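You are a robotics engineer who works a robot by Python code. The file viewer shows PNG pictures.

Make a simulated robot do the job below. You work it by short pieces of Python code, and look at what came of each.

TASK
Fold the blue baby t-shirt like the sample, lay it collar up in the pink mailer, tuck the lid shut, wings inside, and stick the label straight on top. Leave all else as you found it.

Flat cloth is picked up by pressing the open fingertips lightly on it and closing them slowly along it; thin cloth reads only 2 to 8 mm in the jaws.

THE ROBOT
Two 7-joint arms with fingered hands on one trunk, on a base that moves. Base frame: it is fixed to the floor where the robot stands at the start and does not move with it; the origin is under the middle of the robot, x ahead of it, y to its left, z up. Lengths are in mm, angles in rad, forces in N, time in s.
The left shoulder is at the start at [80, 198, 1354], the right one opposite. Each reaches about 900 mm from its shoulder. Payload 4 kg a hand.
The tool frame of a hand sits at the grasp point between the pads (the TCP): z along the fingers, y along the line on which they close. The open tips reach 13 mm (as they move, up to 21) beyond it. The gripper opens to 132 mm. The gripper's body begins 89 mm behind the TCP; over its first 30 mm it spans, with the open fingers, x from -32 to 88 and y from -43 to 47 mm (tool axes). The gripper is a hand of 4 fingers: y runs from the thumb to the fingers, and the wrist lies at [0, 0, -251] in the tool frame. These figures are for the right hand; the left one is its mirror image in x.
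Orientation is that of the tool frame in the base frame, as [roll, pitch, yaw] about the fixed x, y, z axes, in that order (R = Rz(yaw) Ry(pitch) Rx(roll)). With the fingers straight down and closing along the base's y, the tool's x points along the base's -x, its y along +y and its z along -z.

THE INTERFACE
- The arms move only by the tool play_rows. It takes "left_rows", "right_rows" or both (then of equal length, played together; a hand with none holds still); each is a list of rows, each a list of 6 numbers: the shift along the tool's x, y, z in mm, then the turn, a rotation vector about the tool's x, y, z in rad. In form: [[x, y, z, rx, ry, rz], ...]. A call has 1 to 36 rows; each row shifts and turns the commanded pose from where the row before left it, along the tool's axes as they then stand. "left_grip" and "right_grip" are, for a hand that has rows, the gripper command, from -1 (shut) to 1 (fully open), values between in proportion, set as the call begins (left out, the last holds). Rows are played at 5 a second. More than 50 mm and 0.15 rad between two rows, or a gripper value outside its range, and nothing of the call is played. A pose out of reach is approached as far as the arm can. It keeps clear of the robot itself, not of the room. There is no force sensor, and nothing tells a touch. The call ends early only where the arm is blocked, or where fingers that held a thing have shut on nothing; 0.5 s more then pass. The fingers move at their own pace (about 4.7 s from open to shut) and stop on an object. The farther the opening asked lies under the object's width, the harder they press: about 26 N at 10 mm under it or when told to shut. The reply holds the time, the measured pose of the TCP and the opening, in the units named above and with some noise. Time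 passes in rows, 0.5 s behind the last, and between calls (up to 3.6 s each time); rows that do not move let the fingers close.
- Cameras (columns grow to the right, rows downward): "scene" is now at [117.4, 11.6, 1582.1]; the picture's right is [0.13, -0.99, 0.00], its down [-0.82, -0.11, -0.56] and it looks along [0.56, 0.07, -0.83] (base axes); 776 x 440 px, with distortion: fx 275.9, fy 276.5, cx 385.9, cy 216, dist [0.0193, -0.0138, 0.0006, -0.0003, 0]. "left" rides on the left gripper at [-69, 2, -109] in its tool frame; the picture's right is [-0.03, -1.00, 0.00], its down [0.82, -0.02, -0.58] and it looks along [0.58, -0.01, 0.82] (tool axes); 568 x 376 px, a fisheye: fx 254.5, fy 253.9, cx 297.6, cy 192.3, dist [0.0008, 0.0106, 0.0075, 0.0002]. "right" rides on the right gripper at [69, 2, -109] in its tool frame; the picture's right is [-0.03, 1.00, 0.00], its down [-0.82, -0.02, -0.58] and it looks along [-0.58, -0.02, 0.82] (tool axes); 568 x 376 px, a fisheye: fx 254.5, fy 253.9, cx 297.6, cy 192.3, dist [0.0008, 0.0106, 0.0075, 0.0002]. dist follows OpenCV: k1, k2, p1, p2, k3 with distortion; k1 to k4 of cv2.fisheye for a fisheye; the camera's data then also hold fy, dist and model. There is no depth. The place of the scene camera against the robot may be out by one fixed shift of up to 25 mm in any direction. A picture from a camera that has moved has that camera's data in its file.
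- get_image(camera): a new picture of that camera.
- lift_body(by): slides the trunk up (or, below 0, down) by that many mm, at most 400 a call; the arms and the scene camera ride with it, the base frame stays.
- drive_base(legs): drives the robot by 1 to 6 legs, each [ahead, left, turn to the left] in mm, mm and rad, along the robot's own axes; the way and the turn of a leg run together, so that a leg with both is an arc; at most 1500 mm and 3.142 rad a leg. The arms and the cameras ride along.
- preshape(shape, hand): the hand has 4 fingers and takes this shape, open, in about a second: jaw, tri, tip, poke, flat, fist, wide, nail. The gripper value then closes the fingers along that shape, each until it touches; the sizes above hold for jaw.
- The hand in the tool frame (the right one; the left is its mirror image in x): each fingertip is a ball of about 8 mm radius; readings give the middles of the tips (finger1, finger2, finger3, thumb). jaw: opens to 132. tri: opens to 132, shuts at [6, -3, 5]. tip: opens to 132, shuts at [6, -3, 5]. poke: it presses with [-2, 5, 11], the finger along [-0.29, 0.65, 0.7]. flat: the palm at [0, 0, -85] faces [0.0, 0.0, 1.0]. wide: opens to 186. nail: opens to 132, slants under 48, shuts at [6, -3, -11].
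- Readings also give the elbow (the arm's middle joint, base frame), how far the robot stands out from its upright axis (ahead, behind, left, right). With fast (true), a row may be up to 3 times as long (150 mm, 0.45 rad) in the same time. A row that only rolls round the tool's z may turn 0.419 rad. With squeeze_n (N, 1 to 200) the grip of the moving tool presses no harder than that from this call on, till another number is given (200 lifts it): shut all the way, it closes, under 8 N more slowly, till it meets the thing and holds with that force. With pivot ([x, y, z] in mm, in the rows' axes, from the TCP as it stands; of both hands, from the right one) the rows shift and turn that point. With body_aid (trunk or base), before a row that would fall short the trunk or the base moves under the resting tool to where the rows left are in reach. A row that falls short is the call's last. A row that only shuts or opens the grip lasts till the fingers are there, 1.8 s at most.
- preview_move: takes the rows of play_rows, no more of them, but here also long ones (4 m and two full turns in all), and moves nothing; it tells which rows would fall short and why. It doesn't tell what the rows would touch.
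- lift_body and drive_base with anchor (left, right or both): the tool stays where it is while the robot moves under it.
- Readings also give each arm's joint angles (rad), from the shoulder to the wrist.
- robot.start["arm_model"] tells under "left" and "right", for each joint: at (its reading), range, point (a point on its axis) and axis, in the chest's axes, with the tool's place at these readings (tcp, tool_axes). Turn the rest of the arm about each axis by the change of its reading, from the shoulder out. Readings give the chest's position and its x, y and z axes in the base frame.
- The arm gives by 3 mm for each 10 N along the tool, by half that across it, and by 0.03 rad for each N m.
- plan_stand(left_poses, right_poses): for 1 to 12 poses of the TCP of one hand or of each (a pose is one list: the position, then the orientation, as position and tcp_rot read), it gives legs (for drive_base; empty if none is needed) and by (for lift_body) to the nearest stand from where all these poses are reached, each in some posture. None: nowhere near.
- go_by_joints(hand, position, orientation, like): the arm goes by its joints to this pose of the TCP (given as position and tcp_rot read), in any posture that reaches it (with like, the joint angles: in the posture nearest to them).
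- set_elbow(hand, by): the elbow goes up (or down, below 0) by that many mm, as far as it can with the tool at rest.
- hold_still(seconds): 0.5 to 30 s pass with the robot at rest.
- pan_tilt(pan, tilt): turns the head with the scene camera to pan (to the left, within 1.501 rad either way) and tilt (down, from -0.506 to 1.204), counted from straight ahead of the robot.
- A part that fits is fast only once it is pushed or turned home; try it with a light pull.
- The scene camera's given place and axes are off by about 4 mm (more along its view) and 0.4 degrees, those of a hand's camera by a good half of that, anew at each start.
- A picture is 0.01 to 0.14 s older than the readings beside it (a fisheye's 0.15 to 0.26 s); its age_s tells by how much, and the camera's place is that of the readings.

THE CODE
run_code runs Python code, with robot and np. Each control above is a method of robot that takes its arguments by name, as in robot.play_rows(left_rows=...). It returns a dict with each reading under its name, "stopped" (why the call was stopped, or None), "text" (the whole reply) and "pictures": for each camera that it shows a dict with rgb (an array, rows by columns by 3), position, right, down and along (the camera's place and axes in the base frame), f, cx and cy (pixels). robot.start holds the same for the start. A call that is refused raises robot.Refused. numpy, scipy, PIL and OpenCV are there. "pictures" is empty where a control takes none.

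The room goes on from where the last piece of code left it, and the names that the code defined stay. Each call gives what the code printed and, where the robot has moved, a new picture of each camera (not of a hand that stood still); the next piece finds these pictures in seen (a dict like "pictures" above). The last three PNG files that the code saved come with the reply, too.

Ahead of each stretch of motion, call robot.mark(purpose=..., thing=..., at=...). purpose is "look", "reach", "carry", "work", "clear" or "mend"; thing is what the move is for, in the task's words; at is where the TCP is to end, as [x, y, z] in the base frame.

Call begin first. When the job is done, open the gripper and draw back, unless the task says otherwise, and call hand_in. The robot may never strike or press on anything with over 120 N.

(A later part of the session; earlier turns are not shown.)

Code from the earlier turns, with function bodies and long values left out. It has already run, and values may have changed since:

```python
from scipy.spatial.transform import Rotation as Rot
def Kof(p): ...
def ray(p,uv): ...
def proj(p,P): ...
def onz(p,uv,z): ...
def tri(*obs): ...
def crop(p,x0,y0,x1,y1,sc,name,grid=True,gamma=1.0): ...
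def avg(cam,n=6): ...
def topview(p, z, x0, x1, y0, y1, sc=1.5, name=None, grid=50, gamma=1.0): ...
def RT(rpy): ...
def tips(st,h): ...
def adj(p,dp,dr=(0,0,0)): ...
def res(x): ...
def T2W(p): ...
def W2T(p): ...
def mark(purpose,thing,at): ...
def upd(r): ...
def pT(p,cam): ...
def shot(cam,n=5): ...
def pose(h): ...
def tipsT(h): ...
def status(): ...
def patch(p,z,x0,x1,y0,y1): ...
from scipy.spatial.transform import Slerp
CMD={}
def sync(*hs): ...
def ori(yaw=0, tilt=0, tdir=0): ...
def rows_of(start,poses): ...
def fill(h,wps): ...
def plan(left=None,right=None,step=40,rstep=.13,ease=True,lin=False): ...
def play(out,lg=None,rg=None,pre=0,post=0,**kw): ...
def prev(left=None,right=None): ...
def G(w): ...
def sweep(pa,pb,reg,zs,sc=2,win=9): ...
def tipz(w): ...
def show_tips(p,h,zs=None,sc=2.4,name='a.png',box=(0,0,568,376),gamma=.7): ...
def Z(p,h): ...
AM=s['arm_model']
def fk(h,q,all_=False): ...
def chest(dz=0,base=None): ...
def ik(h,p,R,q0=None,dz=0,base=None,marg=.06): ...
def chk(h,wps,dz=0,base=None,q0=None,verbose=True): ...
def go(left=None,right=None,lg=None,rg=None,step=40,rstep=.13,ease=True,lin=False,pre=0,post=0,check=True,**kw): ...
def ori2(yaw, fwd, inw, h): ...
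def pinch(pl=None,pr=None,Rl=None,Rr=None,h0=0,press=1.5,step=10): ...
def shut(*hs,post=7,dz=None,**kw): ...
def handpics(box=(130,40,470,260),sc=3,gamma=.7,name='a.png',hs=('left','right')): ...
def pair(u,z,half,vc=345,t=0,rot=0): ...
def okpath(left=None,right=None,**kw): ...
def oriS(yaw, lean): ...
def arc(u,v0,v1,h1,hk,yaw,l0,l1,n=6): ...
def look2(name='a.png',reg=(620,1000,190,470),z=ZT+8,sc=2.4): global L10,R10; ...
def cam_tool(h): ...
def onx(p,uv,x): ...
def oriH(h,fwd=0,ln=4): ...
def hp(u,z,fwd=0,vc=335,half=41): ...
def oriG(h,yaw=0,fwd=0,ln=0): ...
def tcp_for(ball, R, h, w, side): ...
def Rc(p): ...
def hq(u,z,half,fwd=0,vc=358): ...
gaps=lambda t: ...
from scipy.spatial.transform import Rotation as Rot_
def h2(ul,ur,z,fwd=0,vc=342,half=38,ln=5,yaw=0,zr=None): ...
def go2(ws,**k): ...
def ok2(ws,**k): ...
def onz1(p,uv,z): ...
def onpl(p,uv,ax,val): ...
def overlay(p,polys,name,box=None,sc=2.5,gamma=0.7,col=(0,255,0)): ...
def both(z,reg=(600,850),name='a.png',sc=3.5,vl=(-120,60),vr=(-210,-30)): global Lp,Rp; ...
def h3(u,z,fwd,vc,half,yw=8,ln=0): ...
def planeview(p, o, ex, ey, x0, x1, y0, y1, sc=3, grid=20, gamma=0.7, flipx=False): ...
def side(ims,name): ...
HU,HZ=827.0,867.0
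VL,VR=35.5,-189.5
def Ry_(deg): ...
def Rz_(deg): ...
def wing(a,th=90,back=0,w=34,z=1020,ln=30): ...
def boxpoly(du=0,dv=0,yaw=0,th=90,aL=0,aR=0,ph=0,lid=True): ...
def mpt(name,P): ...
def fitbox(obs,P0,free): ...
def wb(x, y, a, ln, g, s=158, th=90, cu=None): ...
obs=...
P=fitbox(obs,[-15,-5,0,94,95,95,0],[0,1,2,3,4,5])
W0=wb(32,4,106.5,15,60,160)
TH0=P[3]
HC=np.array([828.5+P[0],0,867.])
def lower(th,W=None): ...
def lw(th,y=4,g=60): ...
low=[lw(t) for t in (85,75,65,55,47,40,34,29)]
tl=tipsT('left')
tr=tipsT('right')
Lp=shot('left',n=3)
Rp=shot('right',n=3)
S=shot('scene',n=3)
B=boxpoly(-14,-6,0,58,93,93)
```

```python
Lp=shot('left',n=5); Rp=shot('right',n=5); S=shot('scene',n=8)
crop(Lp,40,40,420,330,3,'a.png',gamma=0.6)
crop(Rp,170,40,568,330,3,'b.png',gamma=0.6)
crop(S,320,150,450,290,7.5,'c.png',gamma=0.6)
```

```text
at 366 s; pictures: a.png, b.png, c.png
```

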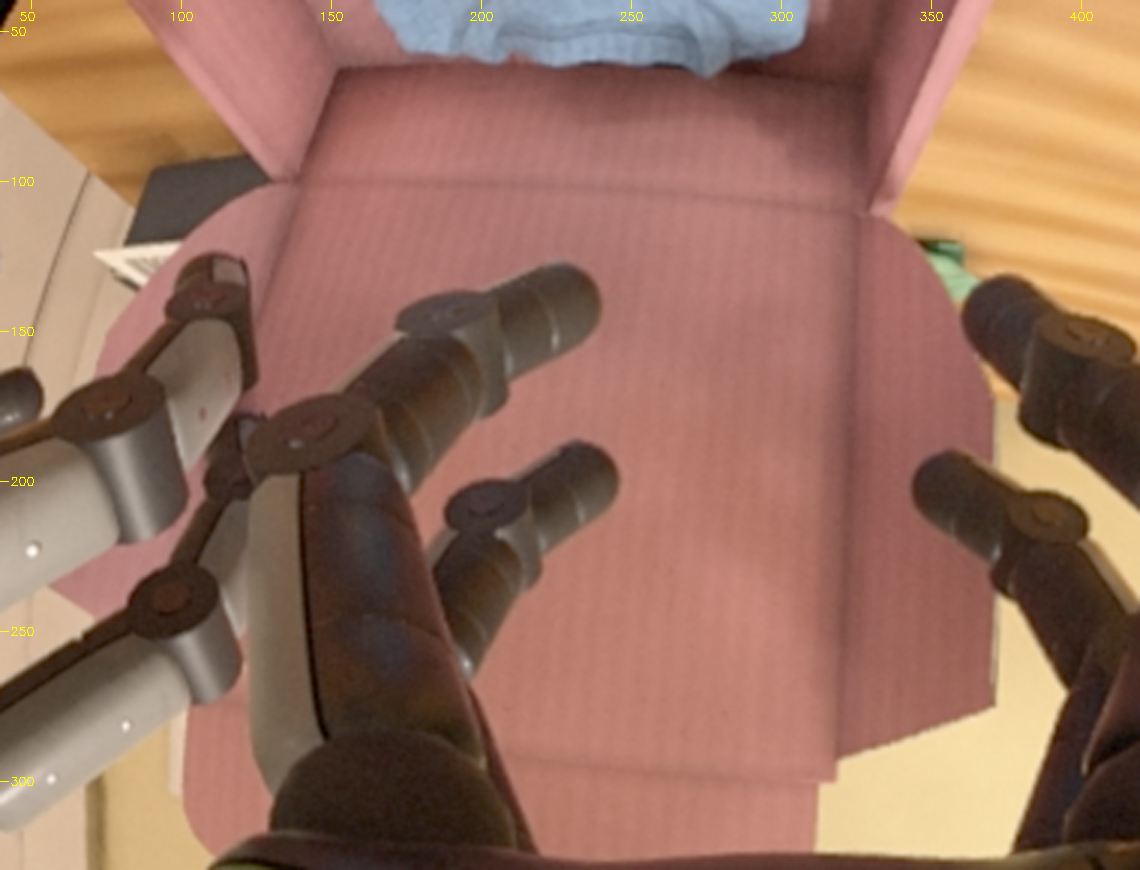

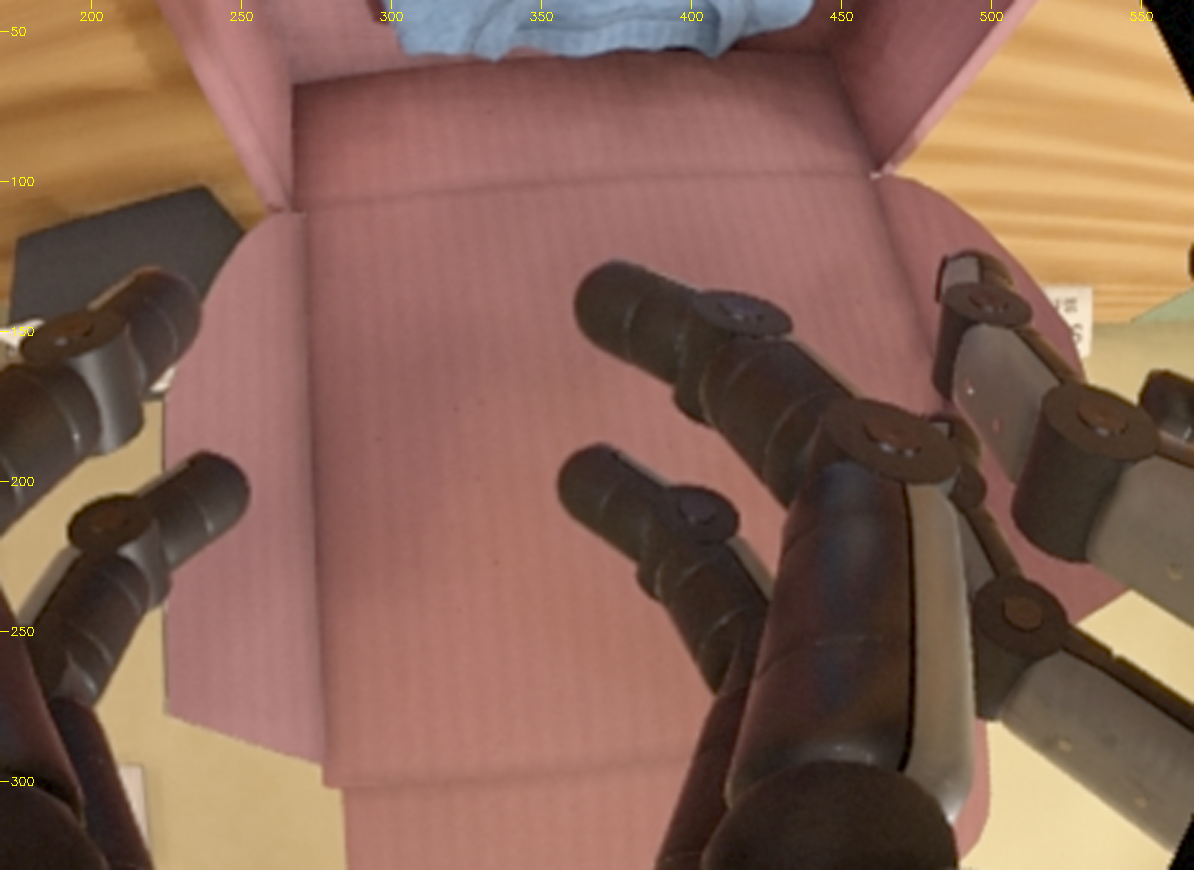

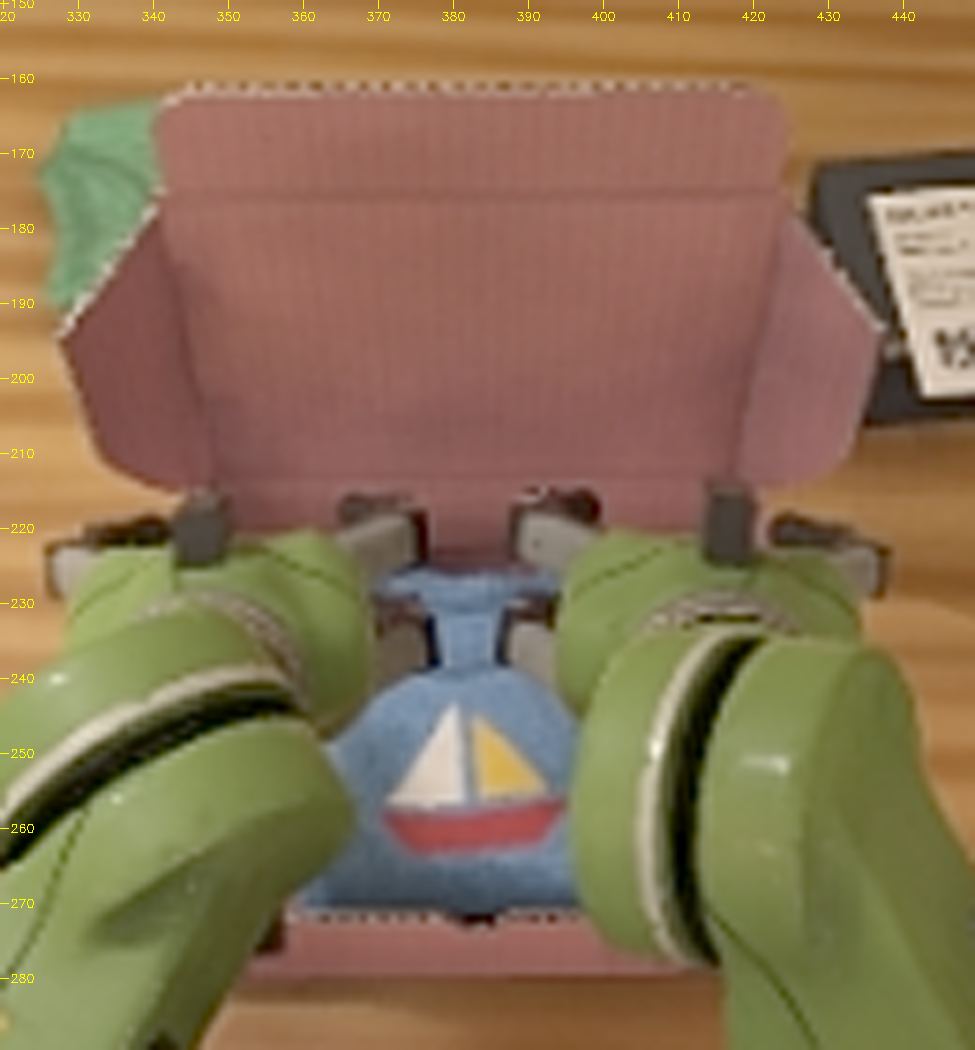

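```python
obs=[(Lp,(326,111),('lid',VL,0)),(Lp,(140,100),('lid',VR,0)),(Lp,(318,300),('lid',36.5,197)),(Lp,(371,172),('wL',85,53)),(Lp,(371,275),('wL',174,53)),
(Lp,(328,67),('box',(826.5,36,806.5))),(Lp,(152,62),('box',(826.5,-191,806.5))),
(Rp,(271,110),('lid',VR,0)),(Rp,(461,98),('lid',VL,0)),(Rp,(277,302),('lid',-190.5,197)),(Rp,(225,172),('wR',85,53)),(Rp,(225,277),('wR',174,53)),
(Rp,(267,68),('box',(826.5,-191,806.5))),(Rp,(447,57),('box',(826.5,36,806.5))),
(S,(328,194.5),('wL',174,53)),(S,(437,193.5),('wR',174,53)),(S,(341,175.5),('lid',36.5,197)),(S,(425,175.5),('lid',-190.5,197))]
P=fitbox(obs,[-15,-5,0,85,50,50,0],[0,1,2,3,4,5])
print('hingeL',tri((Lp,(326,111)),(Rp,(461,98))),'hingeR',tri((Lp,(140,100)),(Rp,(271,110))))
print('floor',tri((Lp,(328,67)),(Rp,(447,57))),tri((Lp,(152,62)),(Rp,(267,68))))
overlay(S,boxpoly(*P),'b.png',box=(320,150,450,290),sc=7)
```

```text
P [-22.9  -5.8   0.8  85.8  53.7  53.7   0. ] res [[0.6, 1.0], [-1.9, 2.6], [2.2, 3.5], [0.3, 1.1], [-0.3, 7.3], [0.2, 2.4], [-0.7, 0.7], [-0.8, 0.8], [-0.6, 0.6], [-1.1, -0.9], [-0.4, -0.0], [-0.3, 2.5], [0.7, 0.6], [-1.0, 1.4], [-0.6, 1.0], [-0.3, 0.8], [-2.2, 1.4], [-0.1, 0.6]]
hingeL (array([799.9,  29.4, 868.5]), [0.2285000317724167, 0.17657430183682546]) hingeR (array([ 809.5, -193.6,  863.3]), [0.927455072723441, 0.987185470657515])
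floor (array([795.7,  29.7, 808.9]), [0.46426067299111495, 0.4047511530572571]) (array([ 807.7, -196.8,  803.1]), [0.043535324233579385, 0.030779124412355217])
at 366 s; pictures: b.png
```

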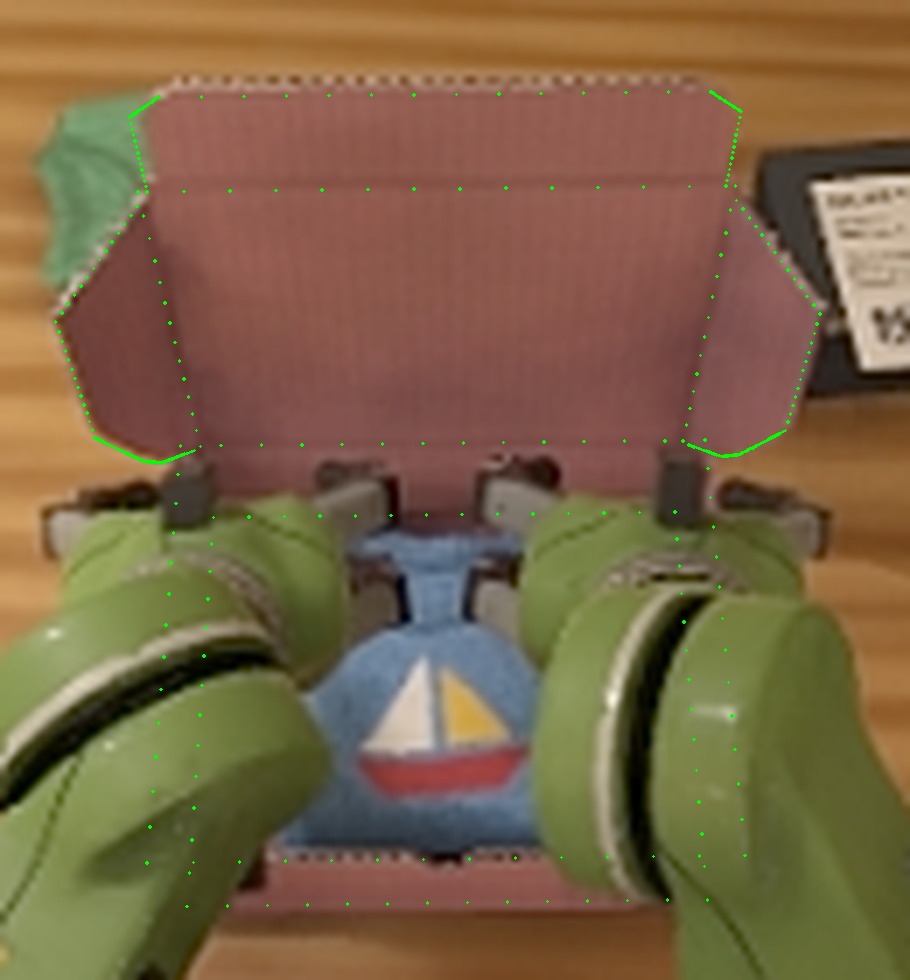

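```python
def wg(a,th,hu,vc=-82.8,back=0,w=33,s=156,ln=20,yaw=0,out_=0):
    out=[]
    for h,sg in (('left',1),('right',-1)):
        R=Rz_(sg*a)@oriH(h,0,ln)
        p=np.array([0,sg*(112.5+out_),s])+Rz_(sg*a)@np.array([0,sg*w,0])-back*R[:,2]
        Q=Rz_(yaw)@Ry_(-(90-th))
        out.append((np.array([hu,vc,HZ])+Q@p,Q@R))
    return tuple(out)
for ln in (20,):
  seq=[wg(54,86,805.6,back=50,ln=ln),wg(54,86,805.6,ln=ln),wg(75,86,815,ln=ln),wg(94,84,825,ln=ln)]+[wg(93,t,825,ln=ln) for t in (70,55,45,38,33,28)]
  for bu,cz in ((213,1390),(213,1330),(213,1280),(150,1390),(150,1330)):
    print('base',bu,cz)
    for h,i in (('left',0),('right',1)):
        import io,contextlib
        f=io.StringIO()
        with contextlib.redirect_stdout(f): chk(h,[w[i] for w in seq],base=(bu,-85.7,0,cz))
        ls=f.getvalue().strip().split('\n')
        print('\n'.join([ls[0]]+ls[-3:]))
```

```text
base 213 1390
left [ 751.    59.1 1066.7] err 0 0.00 [-0.01, -0.48, 1.53, 1.0, 0.91, -2.08, -1.43]
left [681.8  28.  937.1] err 0 0.00 [-0.53, -0.81, 0.61, 1.6, -1.08, -0.64, 0.02]
left [676.2  28.  924.3] err 0 0.00 [-0.56, -0.71, 0.44, 1.6, -1.37, -0.66, 0.33]
left [671.8  28.  911.1] err 0 0.00 [-0.59, -0.62, 0.29, 1.55, -1.63, -0.73, 0.63]
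right [ 751.  -224.7 1066.7] err 0 0.00 [-0.02, -0.25, 1.09, 1.37, 2.47, 2.35, 0.18]
right [ 681.8 -193.6  937.1] err 0 0.00 [-0.56, -0.56, 0.15, 1.88, 1.81, 0.7, 2.7]
right [ 676.2 -193.6  924.3] err 3 0.02 [-0.59, -0.37, -0.21, 1.99, 1.58, 0.7, 2.94]
right [ 671.8 -193.6  911.1] err 24 0.08 [-0.64, -0.4, -0.13, 1.94, 1.51, 0.78, 2.94]
base 213 1330
left [ 751.    59.1 1066.7] err 0 0.00 [-0.01, -0.39, 1.59, 1.0, 1.06, -2.32, -1.26]
left [681.8  28.  937.1] err 0 0.00 [-0.53, -0.88, 0.66, 1.79, -0.82, -0.72, -0.24]
left [676.2  28.  924.3] err 0 0.00 [-0.56, -0.81, 0.51, 1.78, -1.11, -0.69, 0.03]
left [671.8  28.  911.1] err 0 0.00 [-0.59, -0.72, 0.36, 1.76, -1.39, -0.7, 0.33]
right [ 751.  -224.7 1066.7] err 0 0.00 [-0.02, -0.24, 1.3, 1.25, 2.34, 2.54, 0.06]
right [ 681.8 -193.6  937.1] err 0 0.00 [-0.56, -0.62, 0.22, 2.05, 1.99, 0.81, 2.41]
right [ 676.2 -193.6  924.3] err 0 0.00 [-0.59, -0.59, 0.13, 2.01, 1.73, 0.74, 2.72]
right [ 671.8 -193.6  911.1] err 3 0.02 [-0.63, -0.41, -0.21, 2.1, 1.51, 0.75, 2.94]
base 213 1280
left [ 751.    59.1 1066.7] err 0 0.00 [-0.01, -0.27, 1.6, 1.0, 1.26, -2.58, -1.03]
left [681.8  28.  937.1] err 0 0.00 [-0.53, -0.82, 0.56, 2.02, -0.6, -0.86, -0.44]
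left [676.2  28.  924.3] err 0 0.00 [-0.56, -0.78, 0.43, 2.0, -0.87, -0.76, -0.22]
left [671.8  28.  911.1] err 0 0.00 [-0.59, -0.72, 0.31, 1.97, -1.16, -0.72, 0.06]
right [ 751.  -224.7 1066.7] err 0 0.00 [-0.02, -0.22, 1.5, 1.08, 2.23, 2.67, -0.04]
right [ 681.8 -193.6  937.1] err 0 0.00 [-0.56, -0.63, 0.26, 2.19, 2.09, 0.93, 2.2]
right [ 676.2 -193.6  924.3] err 0 0.00 [-0.59, -0.62, 0.17, 2.16, 1.89, 0.82, 2.47]
right [ 671.8 -193.6  911.1] err 0 0.00 [-0.62, -0.59, 0.07, 2.1, 1.63, 0.77, 2.77]
base 150 1390
left [ 751.    59.1 1066.7] err 0 0.00 [-0.0, -0.16, 1.39, 0.77, 0.87, -2.02, -1.48]
left [681.8  28.  937.1] err 0 0.00 [-0.39, -0.65, 0.65, 1.45, -0.96, -0.51, -0.22]
left [676.2  28.  924.3] err 0 0.00 [-0.41, -0.54, 0.41, 1.5, -1.32, -0.49, 0.13]
left [671.8  28.  911.1] err 0 0.00 [-0.43, -0.42, 0.2, 1.51, -1.69, -0.53, 0.53]
right [ 751.  -224.7 1066.7] err 0 0.00 [-0.02, 0.02, 0.96, 1.17, 2.54, 2.25, 0.23]
right [ 681.8 -193.6  937.1] err 0 0.00 [-0.41, -0.42, 0.2, 1.74, 2.02, 0.58, 2.52]
right [ 676.2 -193.6  924.3] err 0 0.00 [-0.44, -0.36, 0.07, 1.71, 1.65, 0.52, 2.92]
right [ 671.8 -193.6  911.1] err 16 0.07 [-0.45, -0.2, -0.26, 1.88, 1.61, 0.54, 2.94]
base 150 1330
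left [ 751.    59.1 1066.7] err 0 0.00 [-0.0, -0.09, 1.51, 0.69, 0.96, -2.17, -1.37]
left [681.8  28.  937.1] err 0 0.00 [-0.39, -0.79, 0.85, 1.53, -0.71, -0.6, -0.44]
left [676.2  28.  924.3] err 0 0.00 [-0.41, -0.71, 0.66, 1.57, -1.02, -0.53, -0.17]
left [671.8  28.  911.1] err 0 0.00 [-0.43, -0.59, 0.43, 1.61, -1.37, -0.51, 0.17]
right [ 751.  -224.7 1066.7] err 0 0.00 [-0.02, 0.05, 1.12, 1.08, 2.42, 2.43, 0.13]
right [ 681.8 -193.6  937.1] err 0 0.00 [-0.41, -0.49, 0.31, 1.88, 2.2, 0.72, 2.23]
right [ 676.2 -193.6  924.3] err 0 0.00 [-0.44, -0.46, 0.2, 1.86, 1.95, 0.6, 2.55]
right [ 671.8 -193.6  911.1] err 0 0.00 [-0.45, -0.4, 0.07, 1.83, 1.6, 0.55, 2.94]
at 366 s; pictures: none, as the robot has not moved
```

```python
import inspect
status()
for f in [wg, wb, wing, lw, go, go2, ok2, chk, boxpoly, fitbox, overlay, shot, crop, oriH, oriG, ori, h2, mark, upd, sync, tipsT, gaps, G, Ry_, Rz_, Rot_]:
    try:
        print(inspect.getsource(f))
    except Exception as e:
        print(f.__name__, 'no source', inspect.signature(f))
```

```text
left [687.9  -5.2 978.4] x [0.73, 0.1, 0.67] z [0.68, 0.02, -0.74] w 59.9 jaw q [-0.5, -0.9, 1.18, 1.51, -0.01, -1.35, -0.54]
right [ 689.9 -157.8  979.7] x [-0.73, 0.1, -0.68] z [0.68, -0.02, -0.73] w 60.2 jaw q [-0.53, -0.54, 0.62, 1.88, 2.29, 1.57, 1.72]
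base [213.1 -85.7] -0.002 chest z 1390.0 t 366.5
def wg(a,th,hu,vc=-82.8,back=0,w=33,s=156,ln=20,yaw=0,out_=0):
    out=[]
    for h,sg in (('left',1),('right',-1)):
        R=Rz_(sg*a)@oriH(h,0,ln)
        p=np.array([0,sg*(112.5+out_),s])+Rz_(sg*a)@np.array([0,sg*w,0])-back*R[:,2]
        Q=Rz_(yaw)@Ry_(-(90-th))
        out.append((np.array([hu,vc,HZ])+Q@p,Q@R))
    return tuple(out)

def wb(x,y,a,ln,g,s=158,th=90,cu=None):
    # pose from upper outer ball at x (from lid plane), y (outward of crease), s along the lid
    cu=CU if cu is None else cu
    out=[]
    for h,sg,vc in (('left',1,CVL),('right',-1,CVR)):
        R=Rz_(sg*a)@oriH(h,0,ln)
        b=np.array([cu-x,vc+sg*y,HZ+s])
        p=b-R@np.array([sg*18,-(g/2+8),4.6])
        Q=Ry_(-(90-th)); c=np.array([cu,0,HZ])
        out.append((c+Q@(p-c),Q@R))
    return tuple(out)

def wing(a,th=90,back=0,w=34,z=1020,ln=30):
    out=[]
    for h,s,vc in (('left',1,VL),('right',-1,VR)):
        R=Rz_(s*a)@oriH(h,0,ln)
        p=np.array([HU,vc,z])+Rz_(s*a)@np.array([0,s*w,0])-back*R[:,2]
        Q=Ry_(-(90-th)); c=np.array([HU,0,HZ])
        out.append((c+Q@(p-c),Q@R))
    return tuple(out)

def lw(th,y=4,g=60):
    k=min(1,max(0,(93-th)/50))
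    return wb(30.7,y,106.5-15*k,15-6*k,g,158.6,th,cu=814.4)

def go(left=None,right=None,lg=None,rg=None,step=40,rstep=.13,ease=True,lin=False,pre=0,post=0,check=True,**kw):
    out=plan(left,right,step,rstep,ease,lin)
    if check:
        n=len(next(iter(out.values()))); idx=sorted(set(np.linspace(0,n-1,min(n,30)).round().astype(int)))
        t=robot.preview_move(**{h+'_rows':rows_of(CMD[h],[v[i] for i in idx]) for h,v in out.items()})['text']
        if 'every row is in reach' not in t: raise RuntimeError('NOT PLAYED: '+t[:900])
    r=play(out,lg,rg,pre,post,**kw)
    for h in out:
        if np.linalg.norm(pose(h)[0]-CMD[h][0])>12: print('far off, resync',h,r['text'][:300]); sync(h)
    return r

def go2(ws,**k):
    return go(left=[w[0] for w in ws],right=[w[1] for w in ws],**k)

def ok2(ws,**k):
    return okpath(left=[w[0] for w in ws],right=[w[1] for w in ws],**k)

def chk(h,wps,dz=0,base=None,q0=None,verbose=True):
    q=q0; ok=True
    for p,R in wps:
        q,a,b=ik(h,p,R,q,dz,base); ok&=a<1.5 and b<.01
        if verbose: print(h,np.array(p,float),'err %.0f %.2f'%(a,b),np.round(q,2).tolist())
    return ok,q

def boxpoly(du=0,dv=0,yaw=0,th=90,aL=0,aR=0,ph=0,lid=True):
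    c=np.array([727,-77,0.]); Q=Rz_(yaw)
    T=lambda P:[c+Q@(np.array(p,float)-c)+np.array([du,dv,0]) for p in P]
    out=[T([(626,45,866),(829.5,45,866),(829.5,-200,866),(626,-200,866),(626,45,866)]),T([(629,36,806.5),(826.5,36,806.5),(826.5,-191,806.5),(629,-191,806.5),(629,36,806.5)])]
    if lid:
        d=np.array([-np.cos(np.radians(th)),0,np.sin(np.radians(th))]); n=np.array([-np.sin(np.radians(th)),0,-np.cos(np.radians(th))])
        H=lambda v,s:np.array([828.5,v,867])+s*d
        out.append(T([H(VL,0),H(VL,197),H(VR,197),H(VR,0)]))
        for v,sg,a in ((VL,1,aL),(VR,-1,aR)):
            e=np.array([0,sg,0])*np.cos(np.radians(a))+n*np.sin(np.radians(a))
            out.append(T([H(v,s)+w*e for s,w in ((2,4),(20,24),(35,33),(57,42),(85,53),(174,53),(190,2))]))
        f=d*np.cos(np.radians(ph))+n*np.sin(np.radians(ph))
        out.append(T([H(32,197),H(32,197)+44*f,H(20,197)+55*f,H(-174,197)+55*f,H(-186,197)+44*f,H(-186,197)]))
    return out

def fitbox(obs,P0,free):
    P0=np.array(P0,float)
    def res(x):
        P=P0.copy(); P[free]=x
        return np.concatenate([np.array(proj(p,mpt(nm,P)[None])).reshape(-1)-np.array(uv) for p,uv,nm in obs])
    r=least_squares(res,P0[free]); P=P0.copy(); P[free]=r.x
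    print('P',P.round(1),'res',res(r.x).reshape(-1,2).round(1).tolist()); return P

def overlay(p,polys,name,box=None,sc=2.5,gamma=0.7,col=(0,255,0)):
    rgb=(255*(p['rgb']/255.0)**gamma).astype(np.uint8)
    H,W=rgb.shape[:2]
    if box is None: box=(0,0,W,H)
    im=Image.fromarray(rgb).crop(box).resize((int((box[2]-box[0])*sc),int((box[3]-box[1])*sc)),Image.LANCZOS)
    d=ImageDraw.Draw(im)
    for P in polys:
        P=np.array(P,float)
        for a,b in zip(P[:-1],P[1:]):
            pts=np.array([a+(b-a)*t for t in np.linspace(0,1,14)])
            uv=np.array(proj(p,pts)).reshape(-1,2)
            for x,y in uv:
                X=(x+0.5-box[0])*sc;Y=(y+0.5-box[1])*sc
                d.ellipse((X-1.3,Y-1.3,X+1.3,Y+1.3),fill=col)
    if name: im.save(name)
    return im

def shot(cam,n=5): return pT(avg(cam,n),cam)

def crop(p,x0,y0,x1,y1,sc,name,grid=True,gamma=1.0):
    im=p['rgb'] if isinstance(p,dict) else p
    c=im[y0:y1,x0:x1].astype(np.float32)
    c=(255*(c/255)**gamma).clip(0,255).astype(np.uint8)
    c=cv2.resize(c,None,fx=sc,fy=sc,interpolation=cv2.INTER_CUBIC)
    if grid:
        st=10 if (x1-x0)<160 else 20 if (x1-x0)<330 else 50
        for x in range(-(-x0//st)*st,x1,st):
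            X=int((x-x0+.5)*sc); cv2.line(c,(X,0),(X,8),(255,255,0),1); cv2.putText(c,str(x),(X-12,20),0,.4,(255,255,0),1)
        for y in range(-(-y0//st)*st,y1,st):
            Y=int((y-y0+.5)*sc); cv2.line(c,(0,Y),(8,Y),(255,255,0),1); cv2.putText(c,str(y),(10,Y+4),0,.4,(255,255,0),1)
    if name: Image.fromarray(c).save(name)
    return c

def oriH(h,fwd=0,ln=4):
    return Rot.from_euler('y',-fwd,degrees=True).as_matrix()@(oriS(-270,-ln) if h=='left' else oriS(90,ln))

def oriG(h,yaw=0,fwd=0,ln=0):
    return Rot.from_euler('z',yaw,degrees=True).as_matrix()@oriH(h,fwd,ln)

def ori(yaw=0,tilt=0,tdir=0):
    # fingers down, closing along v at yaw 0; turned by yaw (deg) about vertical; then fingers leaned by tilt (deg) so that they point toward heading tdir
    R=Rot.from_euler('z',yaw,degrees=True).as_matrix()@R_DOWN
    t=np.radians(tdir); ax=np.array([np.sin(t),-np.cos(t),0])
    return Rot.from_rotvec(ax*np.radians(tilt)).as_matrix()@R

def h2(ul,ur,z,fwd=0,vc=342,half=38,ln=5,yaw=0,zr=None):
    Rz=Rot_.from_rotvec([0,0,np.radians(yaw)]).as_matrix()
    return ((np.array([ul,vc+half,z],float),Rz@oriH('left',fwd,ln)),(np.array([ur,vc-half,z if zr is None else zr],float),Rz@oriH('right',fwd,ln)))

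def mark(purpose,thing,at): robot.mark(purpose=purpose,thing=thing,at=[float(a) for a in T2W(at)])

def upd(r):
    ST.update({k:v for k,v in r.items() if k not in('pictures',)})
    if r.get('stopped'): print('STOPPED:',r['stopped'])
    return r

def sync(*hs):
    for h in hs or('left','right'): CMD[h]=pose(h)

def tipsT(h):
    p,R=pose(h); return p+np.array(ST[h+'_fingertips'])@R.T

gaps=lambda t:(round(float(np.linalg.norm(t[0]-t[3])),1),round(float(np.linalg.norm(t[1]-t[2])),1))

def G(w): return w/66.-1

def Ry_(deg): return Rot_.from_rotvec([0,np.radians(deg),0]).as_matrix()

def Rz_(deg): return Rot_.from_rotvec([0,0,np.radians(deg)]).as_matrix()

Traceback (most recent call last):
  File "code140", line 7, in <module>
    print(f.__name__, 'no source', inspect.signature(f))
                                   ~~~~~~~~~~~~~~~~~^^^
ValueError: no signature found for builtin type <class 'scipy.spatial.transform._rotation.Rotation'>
at 366 s; pictures: none, as the robot has not moved
```

```python
S=shot('scene'); L=shot('left'); R_=shot('right')
crop(S,0,0,776,440,1.6,'s.png',gamma=.8)
crop(L,0,0,568,376,1.6,'l.png',gamma=.8)
crop(R_,0,0,568,376,1.6,'r.png',gamma=.8)
print(S['position'])
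```

```text
[ 311.   -92.5 1619.9]
at 366 s; pictures: s.png, l.png, r.png
```

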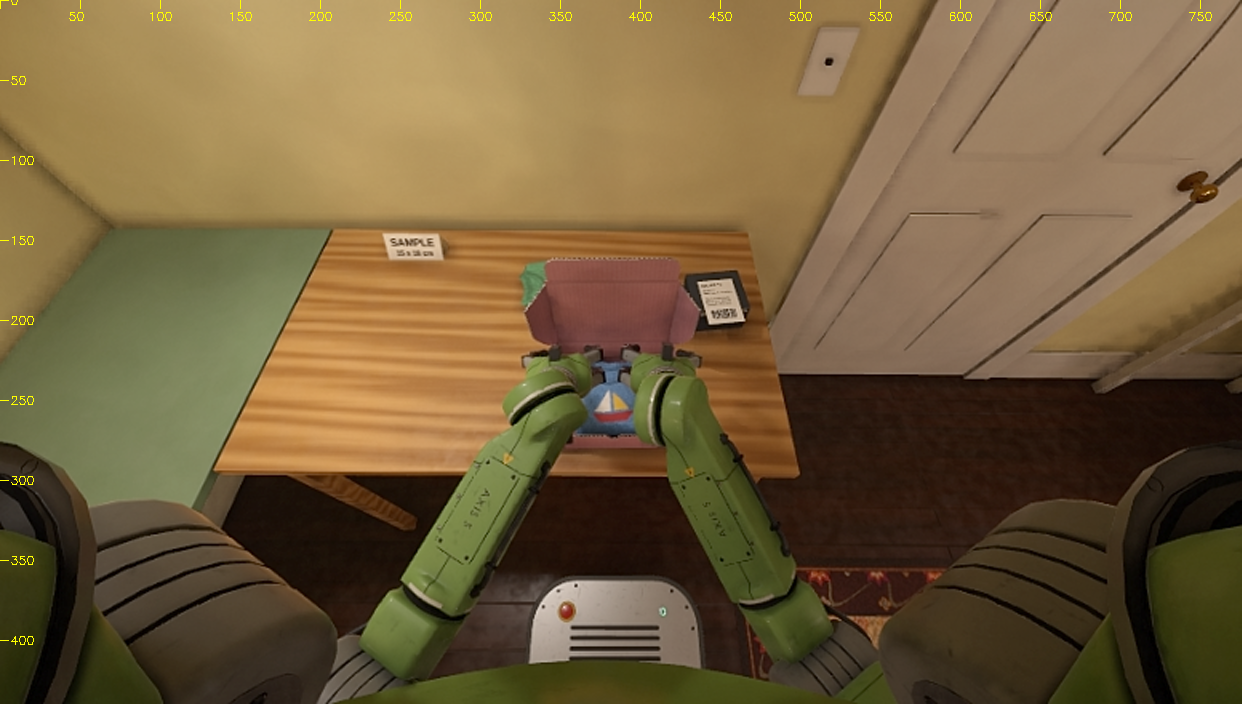

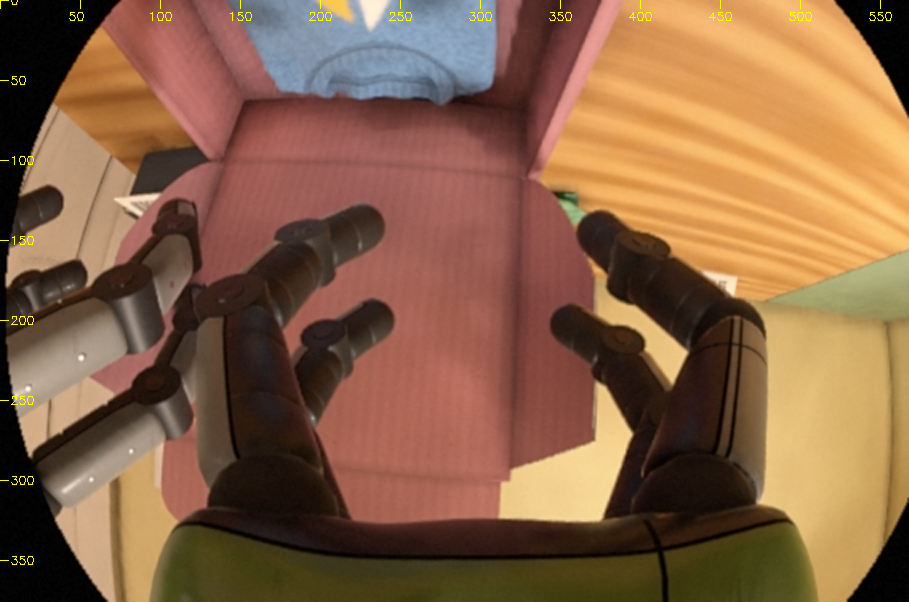

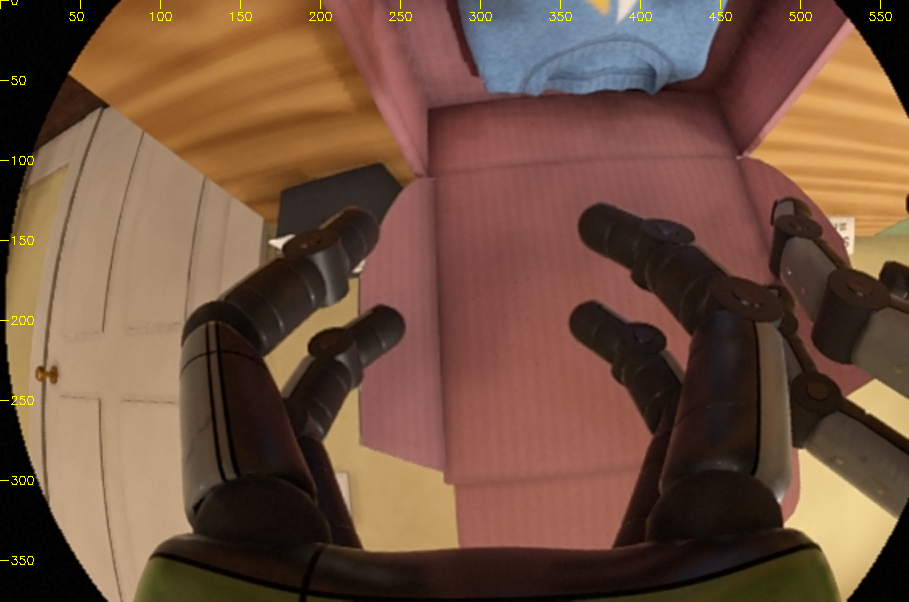

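```python
print(np.round(AM['left']['range'],2).tolist()); print(np.round(AM['right']['range'],2).tolist())
sync()
def seq(hu0=805.6,hu1=815,ln=20,thend=28):
    ws=[wg(54,86,hu0,back=50,ln=ln),wg(54,86,hu0,ln=ln),wg(75,84,hu0+3,ln=ln),wg(93,78,hu0+6,ln=ln)]
    for th in (65,55,45,38,33,thend,25): ws.append(wg(93,th,hu1,ln=ln))
    return ws
for bu in (213,160):
  for cz in (1390,1350,1310,1270):
    row=[]
    for i,h in enumerate(('left','right')):
        q=None; s=''
        for w in seq():
            q,a,b=ik(h,w[i][0],w[i][1],q,0,(bu,-86,0,cz)); s+='.' if (a<1.5 and b<.01) else 'X'
        row.append(s)
    print(bu,cz,row)
print(wg(54,86,805.6,back=50))
```

```text
[[-1.87, 1.87], [-1.15, 2.16], [-0.45, 1.66], [0.03, 2.57], [-2.86, 2.86], [-2.86, 2.86], [-3.0, 3.0]]
[[-1.87, 1.87], [-1.15, 2.16], [-0.45, 1.66], [0.03, 2.57], [-2.86, 2.86], [-2.86, 2.86], [-3.0, 3.0]]
213 1390 ['...........', '........XXX']
213 1350 ['...........', '.........XX']
213 1310 ['...........', '..........X']
213 1270 ['...........', '...........']
160 1390 ['...........', '.........XX']
160 1350 ['...........', '.........XX']
160 1310 ['...........', '..........X']
160 1270 ['...........', '...........']
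((array([ 751. ,   59.1, 1066.7]), array([[ 0.7, -0.6,  0.3],
       [-0.6, -0.8, -0.2],
       [ 0.4, -0. , -0.9]])), (array([ 751. , -224.7, 1066.7]), array([[-0.7, -0.6,  0.3],
       [-0.6,  0.8,  0.2],
       [-0.4, -0. , -0.9]])))
at 366 s; pictures: none, as the robot has not moved
```

```python
def shiftws(ws,d): return [tuple((p+np.array(d,float),R) for p,R in w) for w in ws]
def prev(ws,hands=('left','right')):
    a={}
    for i,h in enumerate(('left','right')):
        if h in hands: a[h+'_rows']=rows_of(CMD[h],[w[i] for w in ws])
    return robot.preview_move(**a)['text']
cur=(CMD['left'],CMD['right'])
top=wg(54,86,805.6,back=50)
def midR(A,B,t): return Slerp([0,1],Rot.from_matrix([A,B]))([t]).as_matrix()[0]
mid=((np.array([690,25,1060.]),midR(cur[0][1],top[0][1],.5)),(np.array([690,-190,1060.]),midR(cur[1][1],top[1][1],.5)))
for dz in (70,100,120):
    print(dz,prev(shiftws([cur,mid]+seq(),[0,0,dz]))[:700]); print()
for i,h in enumerate(('left','right')):
    chk(h,[w[i] for w in [cur,mid]+seq()],base=(213,-86,0,1290))
```

```text
70 right hand would fall short: row 13 (row 13: joint 7 at its end (1 is at the shoulder); short by 8.0 mm and 0.052 rad; another posture of the arm reaches the last pose; with body_aid the robot looks for a place from which the rows are in reach)
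left fingertips at the last pose, as now bent (base frame): [[661.0, -79.0, 957.0], [664.0, -78.0, 993.0], [670.0, -3.0, 989.0], [666.0, -3.0, 953.0]]
right fingertips at the last pose, as now bent (base frame): [[645.0, -223.0, 956.0], [648.0, -224.0, 992.0], [638.0, -299.0, 988.0], [635.0, -298.0, 951.0]]

100 every row is in reach
left fingertips at the last pose, as now bent (base frame): [[661.0, -79.0, 987.0], [663.0, -77.0, 1023.0], [669.0, -3.0, 1019.0], [666.0, -3.0, 983.0]]
right fingertips at the last pose, as now bent (base frame): [[645.0, -223.0, 986.0], [648.0, -224.0, 1022.0], [638.0, -299.0, 1018.0], [635.0, -298.0, 981.0]]

120 every row is in reach
left fingertips at the last pose, as now bent (base frame): [[661.0, -79.0, 1007.0], [664.0, -77.0, 1043.0], [670.0, -3.0, 1039.0], [666.0, -3.0, 1003.0]]
right fingertips at the last pose, as now bent (base frame): [[645.0, -223.0, 1006.0], [648.0, -225.0, 1042.0], [638.0, -299.0, 1038.0], [635.0, -299.0, 1001.0]]

left [687.9  -5.2 978.4] err 0 0.00 [-0.49, -0.94, 1.39, 1.6, 0.15, -1.66, -0.53]
left [ 690.   25. 1060.] err 0 0.00 [-0.21, -0.79, 1.6, 1.54, 0.79, -2.2, -0.86]
left [ 751.    59.1 1066.7] err 0 0.00 [-0.0, -0.28, 1.58, 1.02, 1.23, -2.54, -1.07]
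left [ 768.1   49.1 1020.8] err 0 0.00 [-0.03, -0.23, 1.37, 1.1, 1.11, -2.4, -1.17]
left [ 760.6   38.2 1018.8] err 0 0.00 [-0.14, -0.34, 1.38, 1.22, 0.86, -2.28, -0.86]
left [ 746.9   28.  1012.7] err 0 0.00 [-0.27, -0.47, 1.34, 1.39, 0.58, -2.13, -0.58]
left [719.2  28.  994.5] err 0 0.00 [-0.34, -0.69, 1.12, 1.76, 0.28, -1.74, -0.71]
left [698.5  28.  975.9] err 0 0.00 [-0.41, -0.8, 0.91, 1.95, 0.01, -1.38, -0.73]
left [681.4  28.  954. ] err 0 0.00 [-0.5, -0.86, 0.69, 2.02, -0.34, -1.03, -0.59]
left [671.8  28.  937.1] err 0 0.00 [-0.56, -0.84, 0.54, 2.02, -0.67, -0.85, -0.36]
left [666.2  28.  924.3] err 0 0.00 [-0.6, -0.8, 0.42, 2.0, -0.94, -0.77, -0.13]
left [661.8  28.  911.1] err 0 0.00 [-0.63, -0.74, 0.29, 1.96, -1.21, -0.75, 0.15]
left [659.7  28.  903.1] err 0 0.00 [-0.64, -0.7, 0.22, 1.93, -1.38, -0.76, 0.32]
right [ 689.9 -157.8  979.7] err 0 0.00 [-0.53, -0.53, 0.86, 1.92, 2.14, 1.94, 1.44]
right [ 690. -190. 1060.] err 0 0.00 [-0.23, -0.56, 1.33, 1.71, 2.21, 2.42, 0.61]
right [ 751.  -224.7 1066.7] err 0 0.00 [-0.02, -0.26, 1.53, 1.06, 2.31, 2.58, 0.03]
right [ 768.1 -214.7 1020.8] err 0 0.00 [-0.05, -0.2, 1.32, 1.14, 2.41, 2.42, 0.15]
right [ 760.6 -203.8 1018.8] err 0 0.00 [-0.16, -0.27, 1.26, 1.31, 2.28, 2.36, 0.59]
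right [ 746.9 -193.6 1012.7] err 0 0.00 [-0.29, -0.35, 1.15, 1.52, 2.17, 2.24, 1.02]
right [ 719.2 -193.6  994.5] err 0 0.00 [-0.36, -0.53, 0.91, 1.89, 2.29, 1.85, 1.31]
right [ 698.5 -193.6  975.9] err 0 0.00 [-0.44, -0.64, 0.69, 2.07, 2.32, 1.48, 1.59]
right [ 681.4 -193.6  954. ] err 0 0.00 [-0.53, -0.71, 0.48, 2.14, 2.22, 1.11, 1.96]
right [ 671.8 -193.6  937.1] err 0 0.00 [-0.59, -0.71, 0.34, 2.13, 2.02, 0.91, 2.29]
right [ 666.2 -193.6  924.3] err 0 0.00 [-0.63, -0.69, 0.24, 2.09, 1.81, 0.83, 2.57]
right [ 661.8 -193.6  911.1] err 0 0.00 [-0.66, -0.64, 0.14, 2.04, 1.55, 0.8, 2.85]
right [ 659.7 -193.6  903.1] err 3 0.01 [-0.69, -0.45, -0.21, 2.18, 1.44, 0.82, 2.94]
at 366 s; pictures: scene
```

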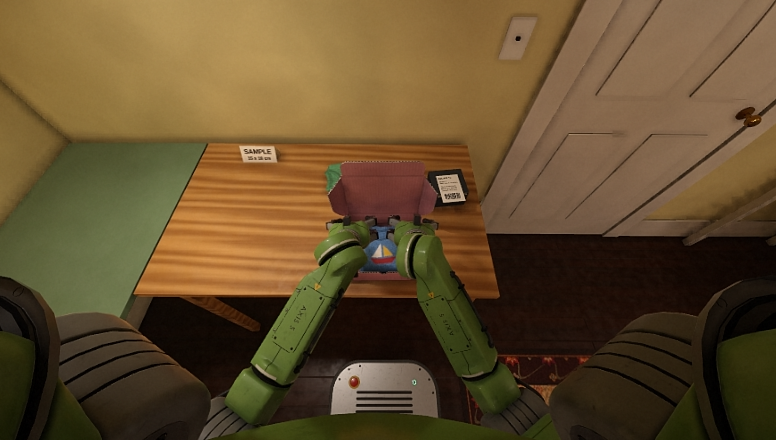

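```python
mark('reach','wings of the pink mailer',top[0][0])
r=upd(robot.lift_body(by=-100,anchor='both')); sync(); status()
top=wg(54,86,805.6,back=50)
cur=(CMD['left'],CMD['right'])
mid=((np.array([690,22,1055.]),midR(cur[0][1],top[0][1],.5)),(np.array([690,-187,1055.]),midR(cur[1][1],top[1][1],.5)))
print(ok2([mid,top])[1][:300])
print(prev([mid]+seq())[:300])
```

```text
left [688.6  -5.1 979.3] x [0.73, 0.1, 0.68] z [0.68, 0.02, -0.74] w 60.2 jaw q [-0.5, -0.87, 1.26, 1.67, 0.15, -1.68, -0.52]
right [ 689.7 -157.8  979.9] x [-0.73, 0.1, -0.68] z [0.68, -0.02, -0.73] w 60.5 jaw q [-0.53, -0.46, 0.71, 2.01, 2.13, 1.95, 1.44]
base [213.1 -85.7] -0.002 chest z 1301.6 t 368.8
every row is in reach
left fingertips at the last pose, as now bent (base frame): [[718.0, -37.0, 1052.0], [742.0, -59.0, 1067.0], [792.0, -3.0, 1070.0], [768.0, 20.0, 1056.0]]
right fingertips at the last pose, as now bent (base frame): [[693.0, -277.0, 1053.0], [721.0, -259.0, 1067.0], [759.0, -32
right hand would fall short: row 12 (row 12: joint 7 at its end (1 is at the shoulder); short by 3.0 mm and 0.017 rad; another posture of the arm reaches the last pose; with body_aid the robot looks for a place from which the rows are in reach)
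left fingertips at the last pose, as now bent (base fra
at 369 s; pictures: scene
```

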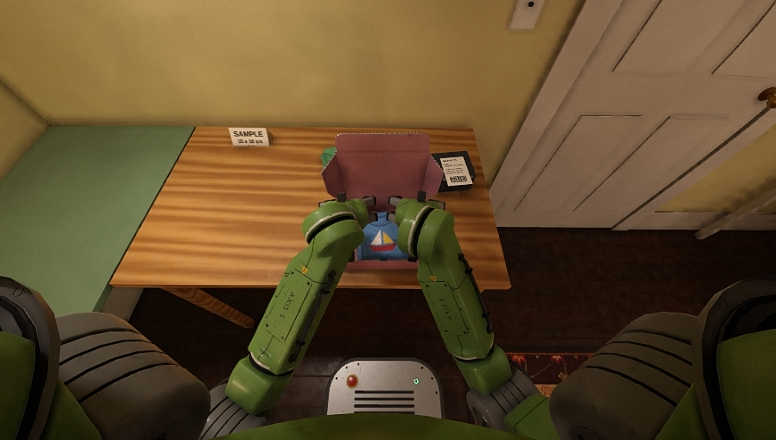

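```python
from scipy.spatial import cKDTree
def cloud(P,parts=('lid','wL','wR','flap','walls')):
    pts=[]
    wmax=lambda s:np.interp(s,[2,20,35,57,85,174,190],[4,24,33,42,53,53,2])
    if 'lid' in parts: pts+=[mpt(('lid',v,s),P) for v in np.arange(VR,VL+.1,5) for s in np.arange(0,198,4)]
    for k in ('wL','wR'):
        if k in parts: pts+=[mpt((k,s,w),P) for s in np.arange(2,190.1,2) for w in np.linspace(0,wmax(s),18)]
    if 'flap' in parts: pts+=[mpt(('flap',v,w),P) for v in np.arange(-186,32.1,3) for w in np.linspace(0,55,19)]
    if 'walls' in parts:
        for z in np.arange(806,866.1,4):
            pts+=[mpt(('box',(u,v,z)),P) for u in np.arange(626,830,4) for v in (45,36,-191,-200)]
            pts+=[mpt(('box',(u,v,z)),P) for v in np.arange(-200,45.1,4) for u in (626,829.5)]
    return np.array(pts)
def balls(p,R,g): return p+np.array([[x,sy*(g/2+8),4.6] for x in (18,-18) for sy in (1,-1)])@R.T
PB=np.array([-22.9,-5.8,0.8,85.8,53.7,53.7,0])
T_=cKDTree(cloud(PB))
out=plan([mid[0],top[0]],[mid[1],top[1]])
for h in out: print(h,[round(min(T_.query(np.vstack([balls(p,R,60),balls(p,R,26)]))[0])-8) for p,R in out[h]])
mark('reach','wings of the pink mailer',top[0][0])
r=go2([mid,top],lg=G(28),rg=G(28),post=2)
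S=shot('scene'); L=shot('left'); R_=shot('right')
overlay(L,boxpoly(*PB),'l.png',sc=1.8); overlay(R_,boxpoly(*PB),'r.png',sc=1.8); overlay(S,boxpoly(*PB),'s.png',box=(280,90,500,290),sc=4)
print(gaps(tipsT('left')),gaps(tipsT('right')))
```

```text
left [45, 37, 32, 33, 28, 24, 19, 21]
right [48, 40, 36, 36, 31, 26, 21, 23]
left [ 751.8   59.6 1066.3] err [ 0.7  0.5 -0.4] rot err 0.008 w 28.1
right [ 751.6 -225.2 1066. ] err [ 0.6 -0.5 -0.7] rot err 0.003 w 28.6
(43.8, 43.7) (43.6, 44.3)
at 371 s; pictures: scene, right, left, l.png, r.png, s.png
```

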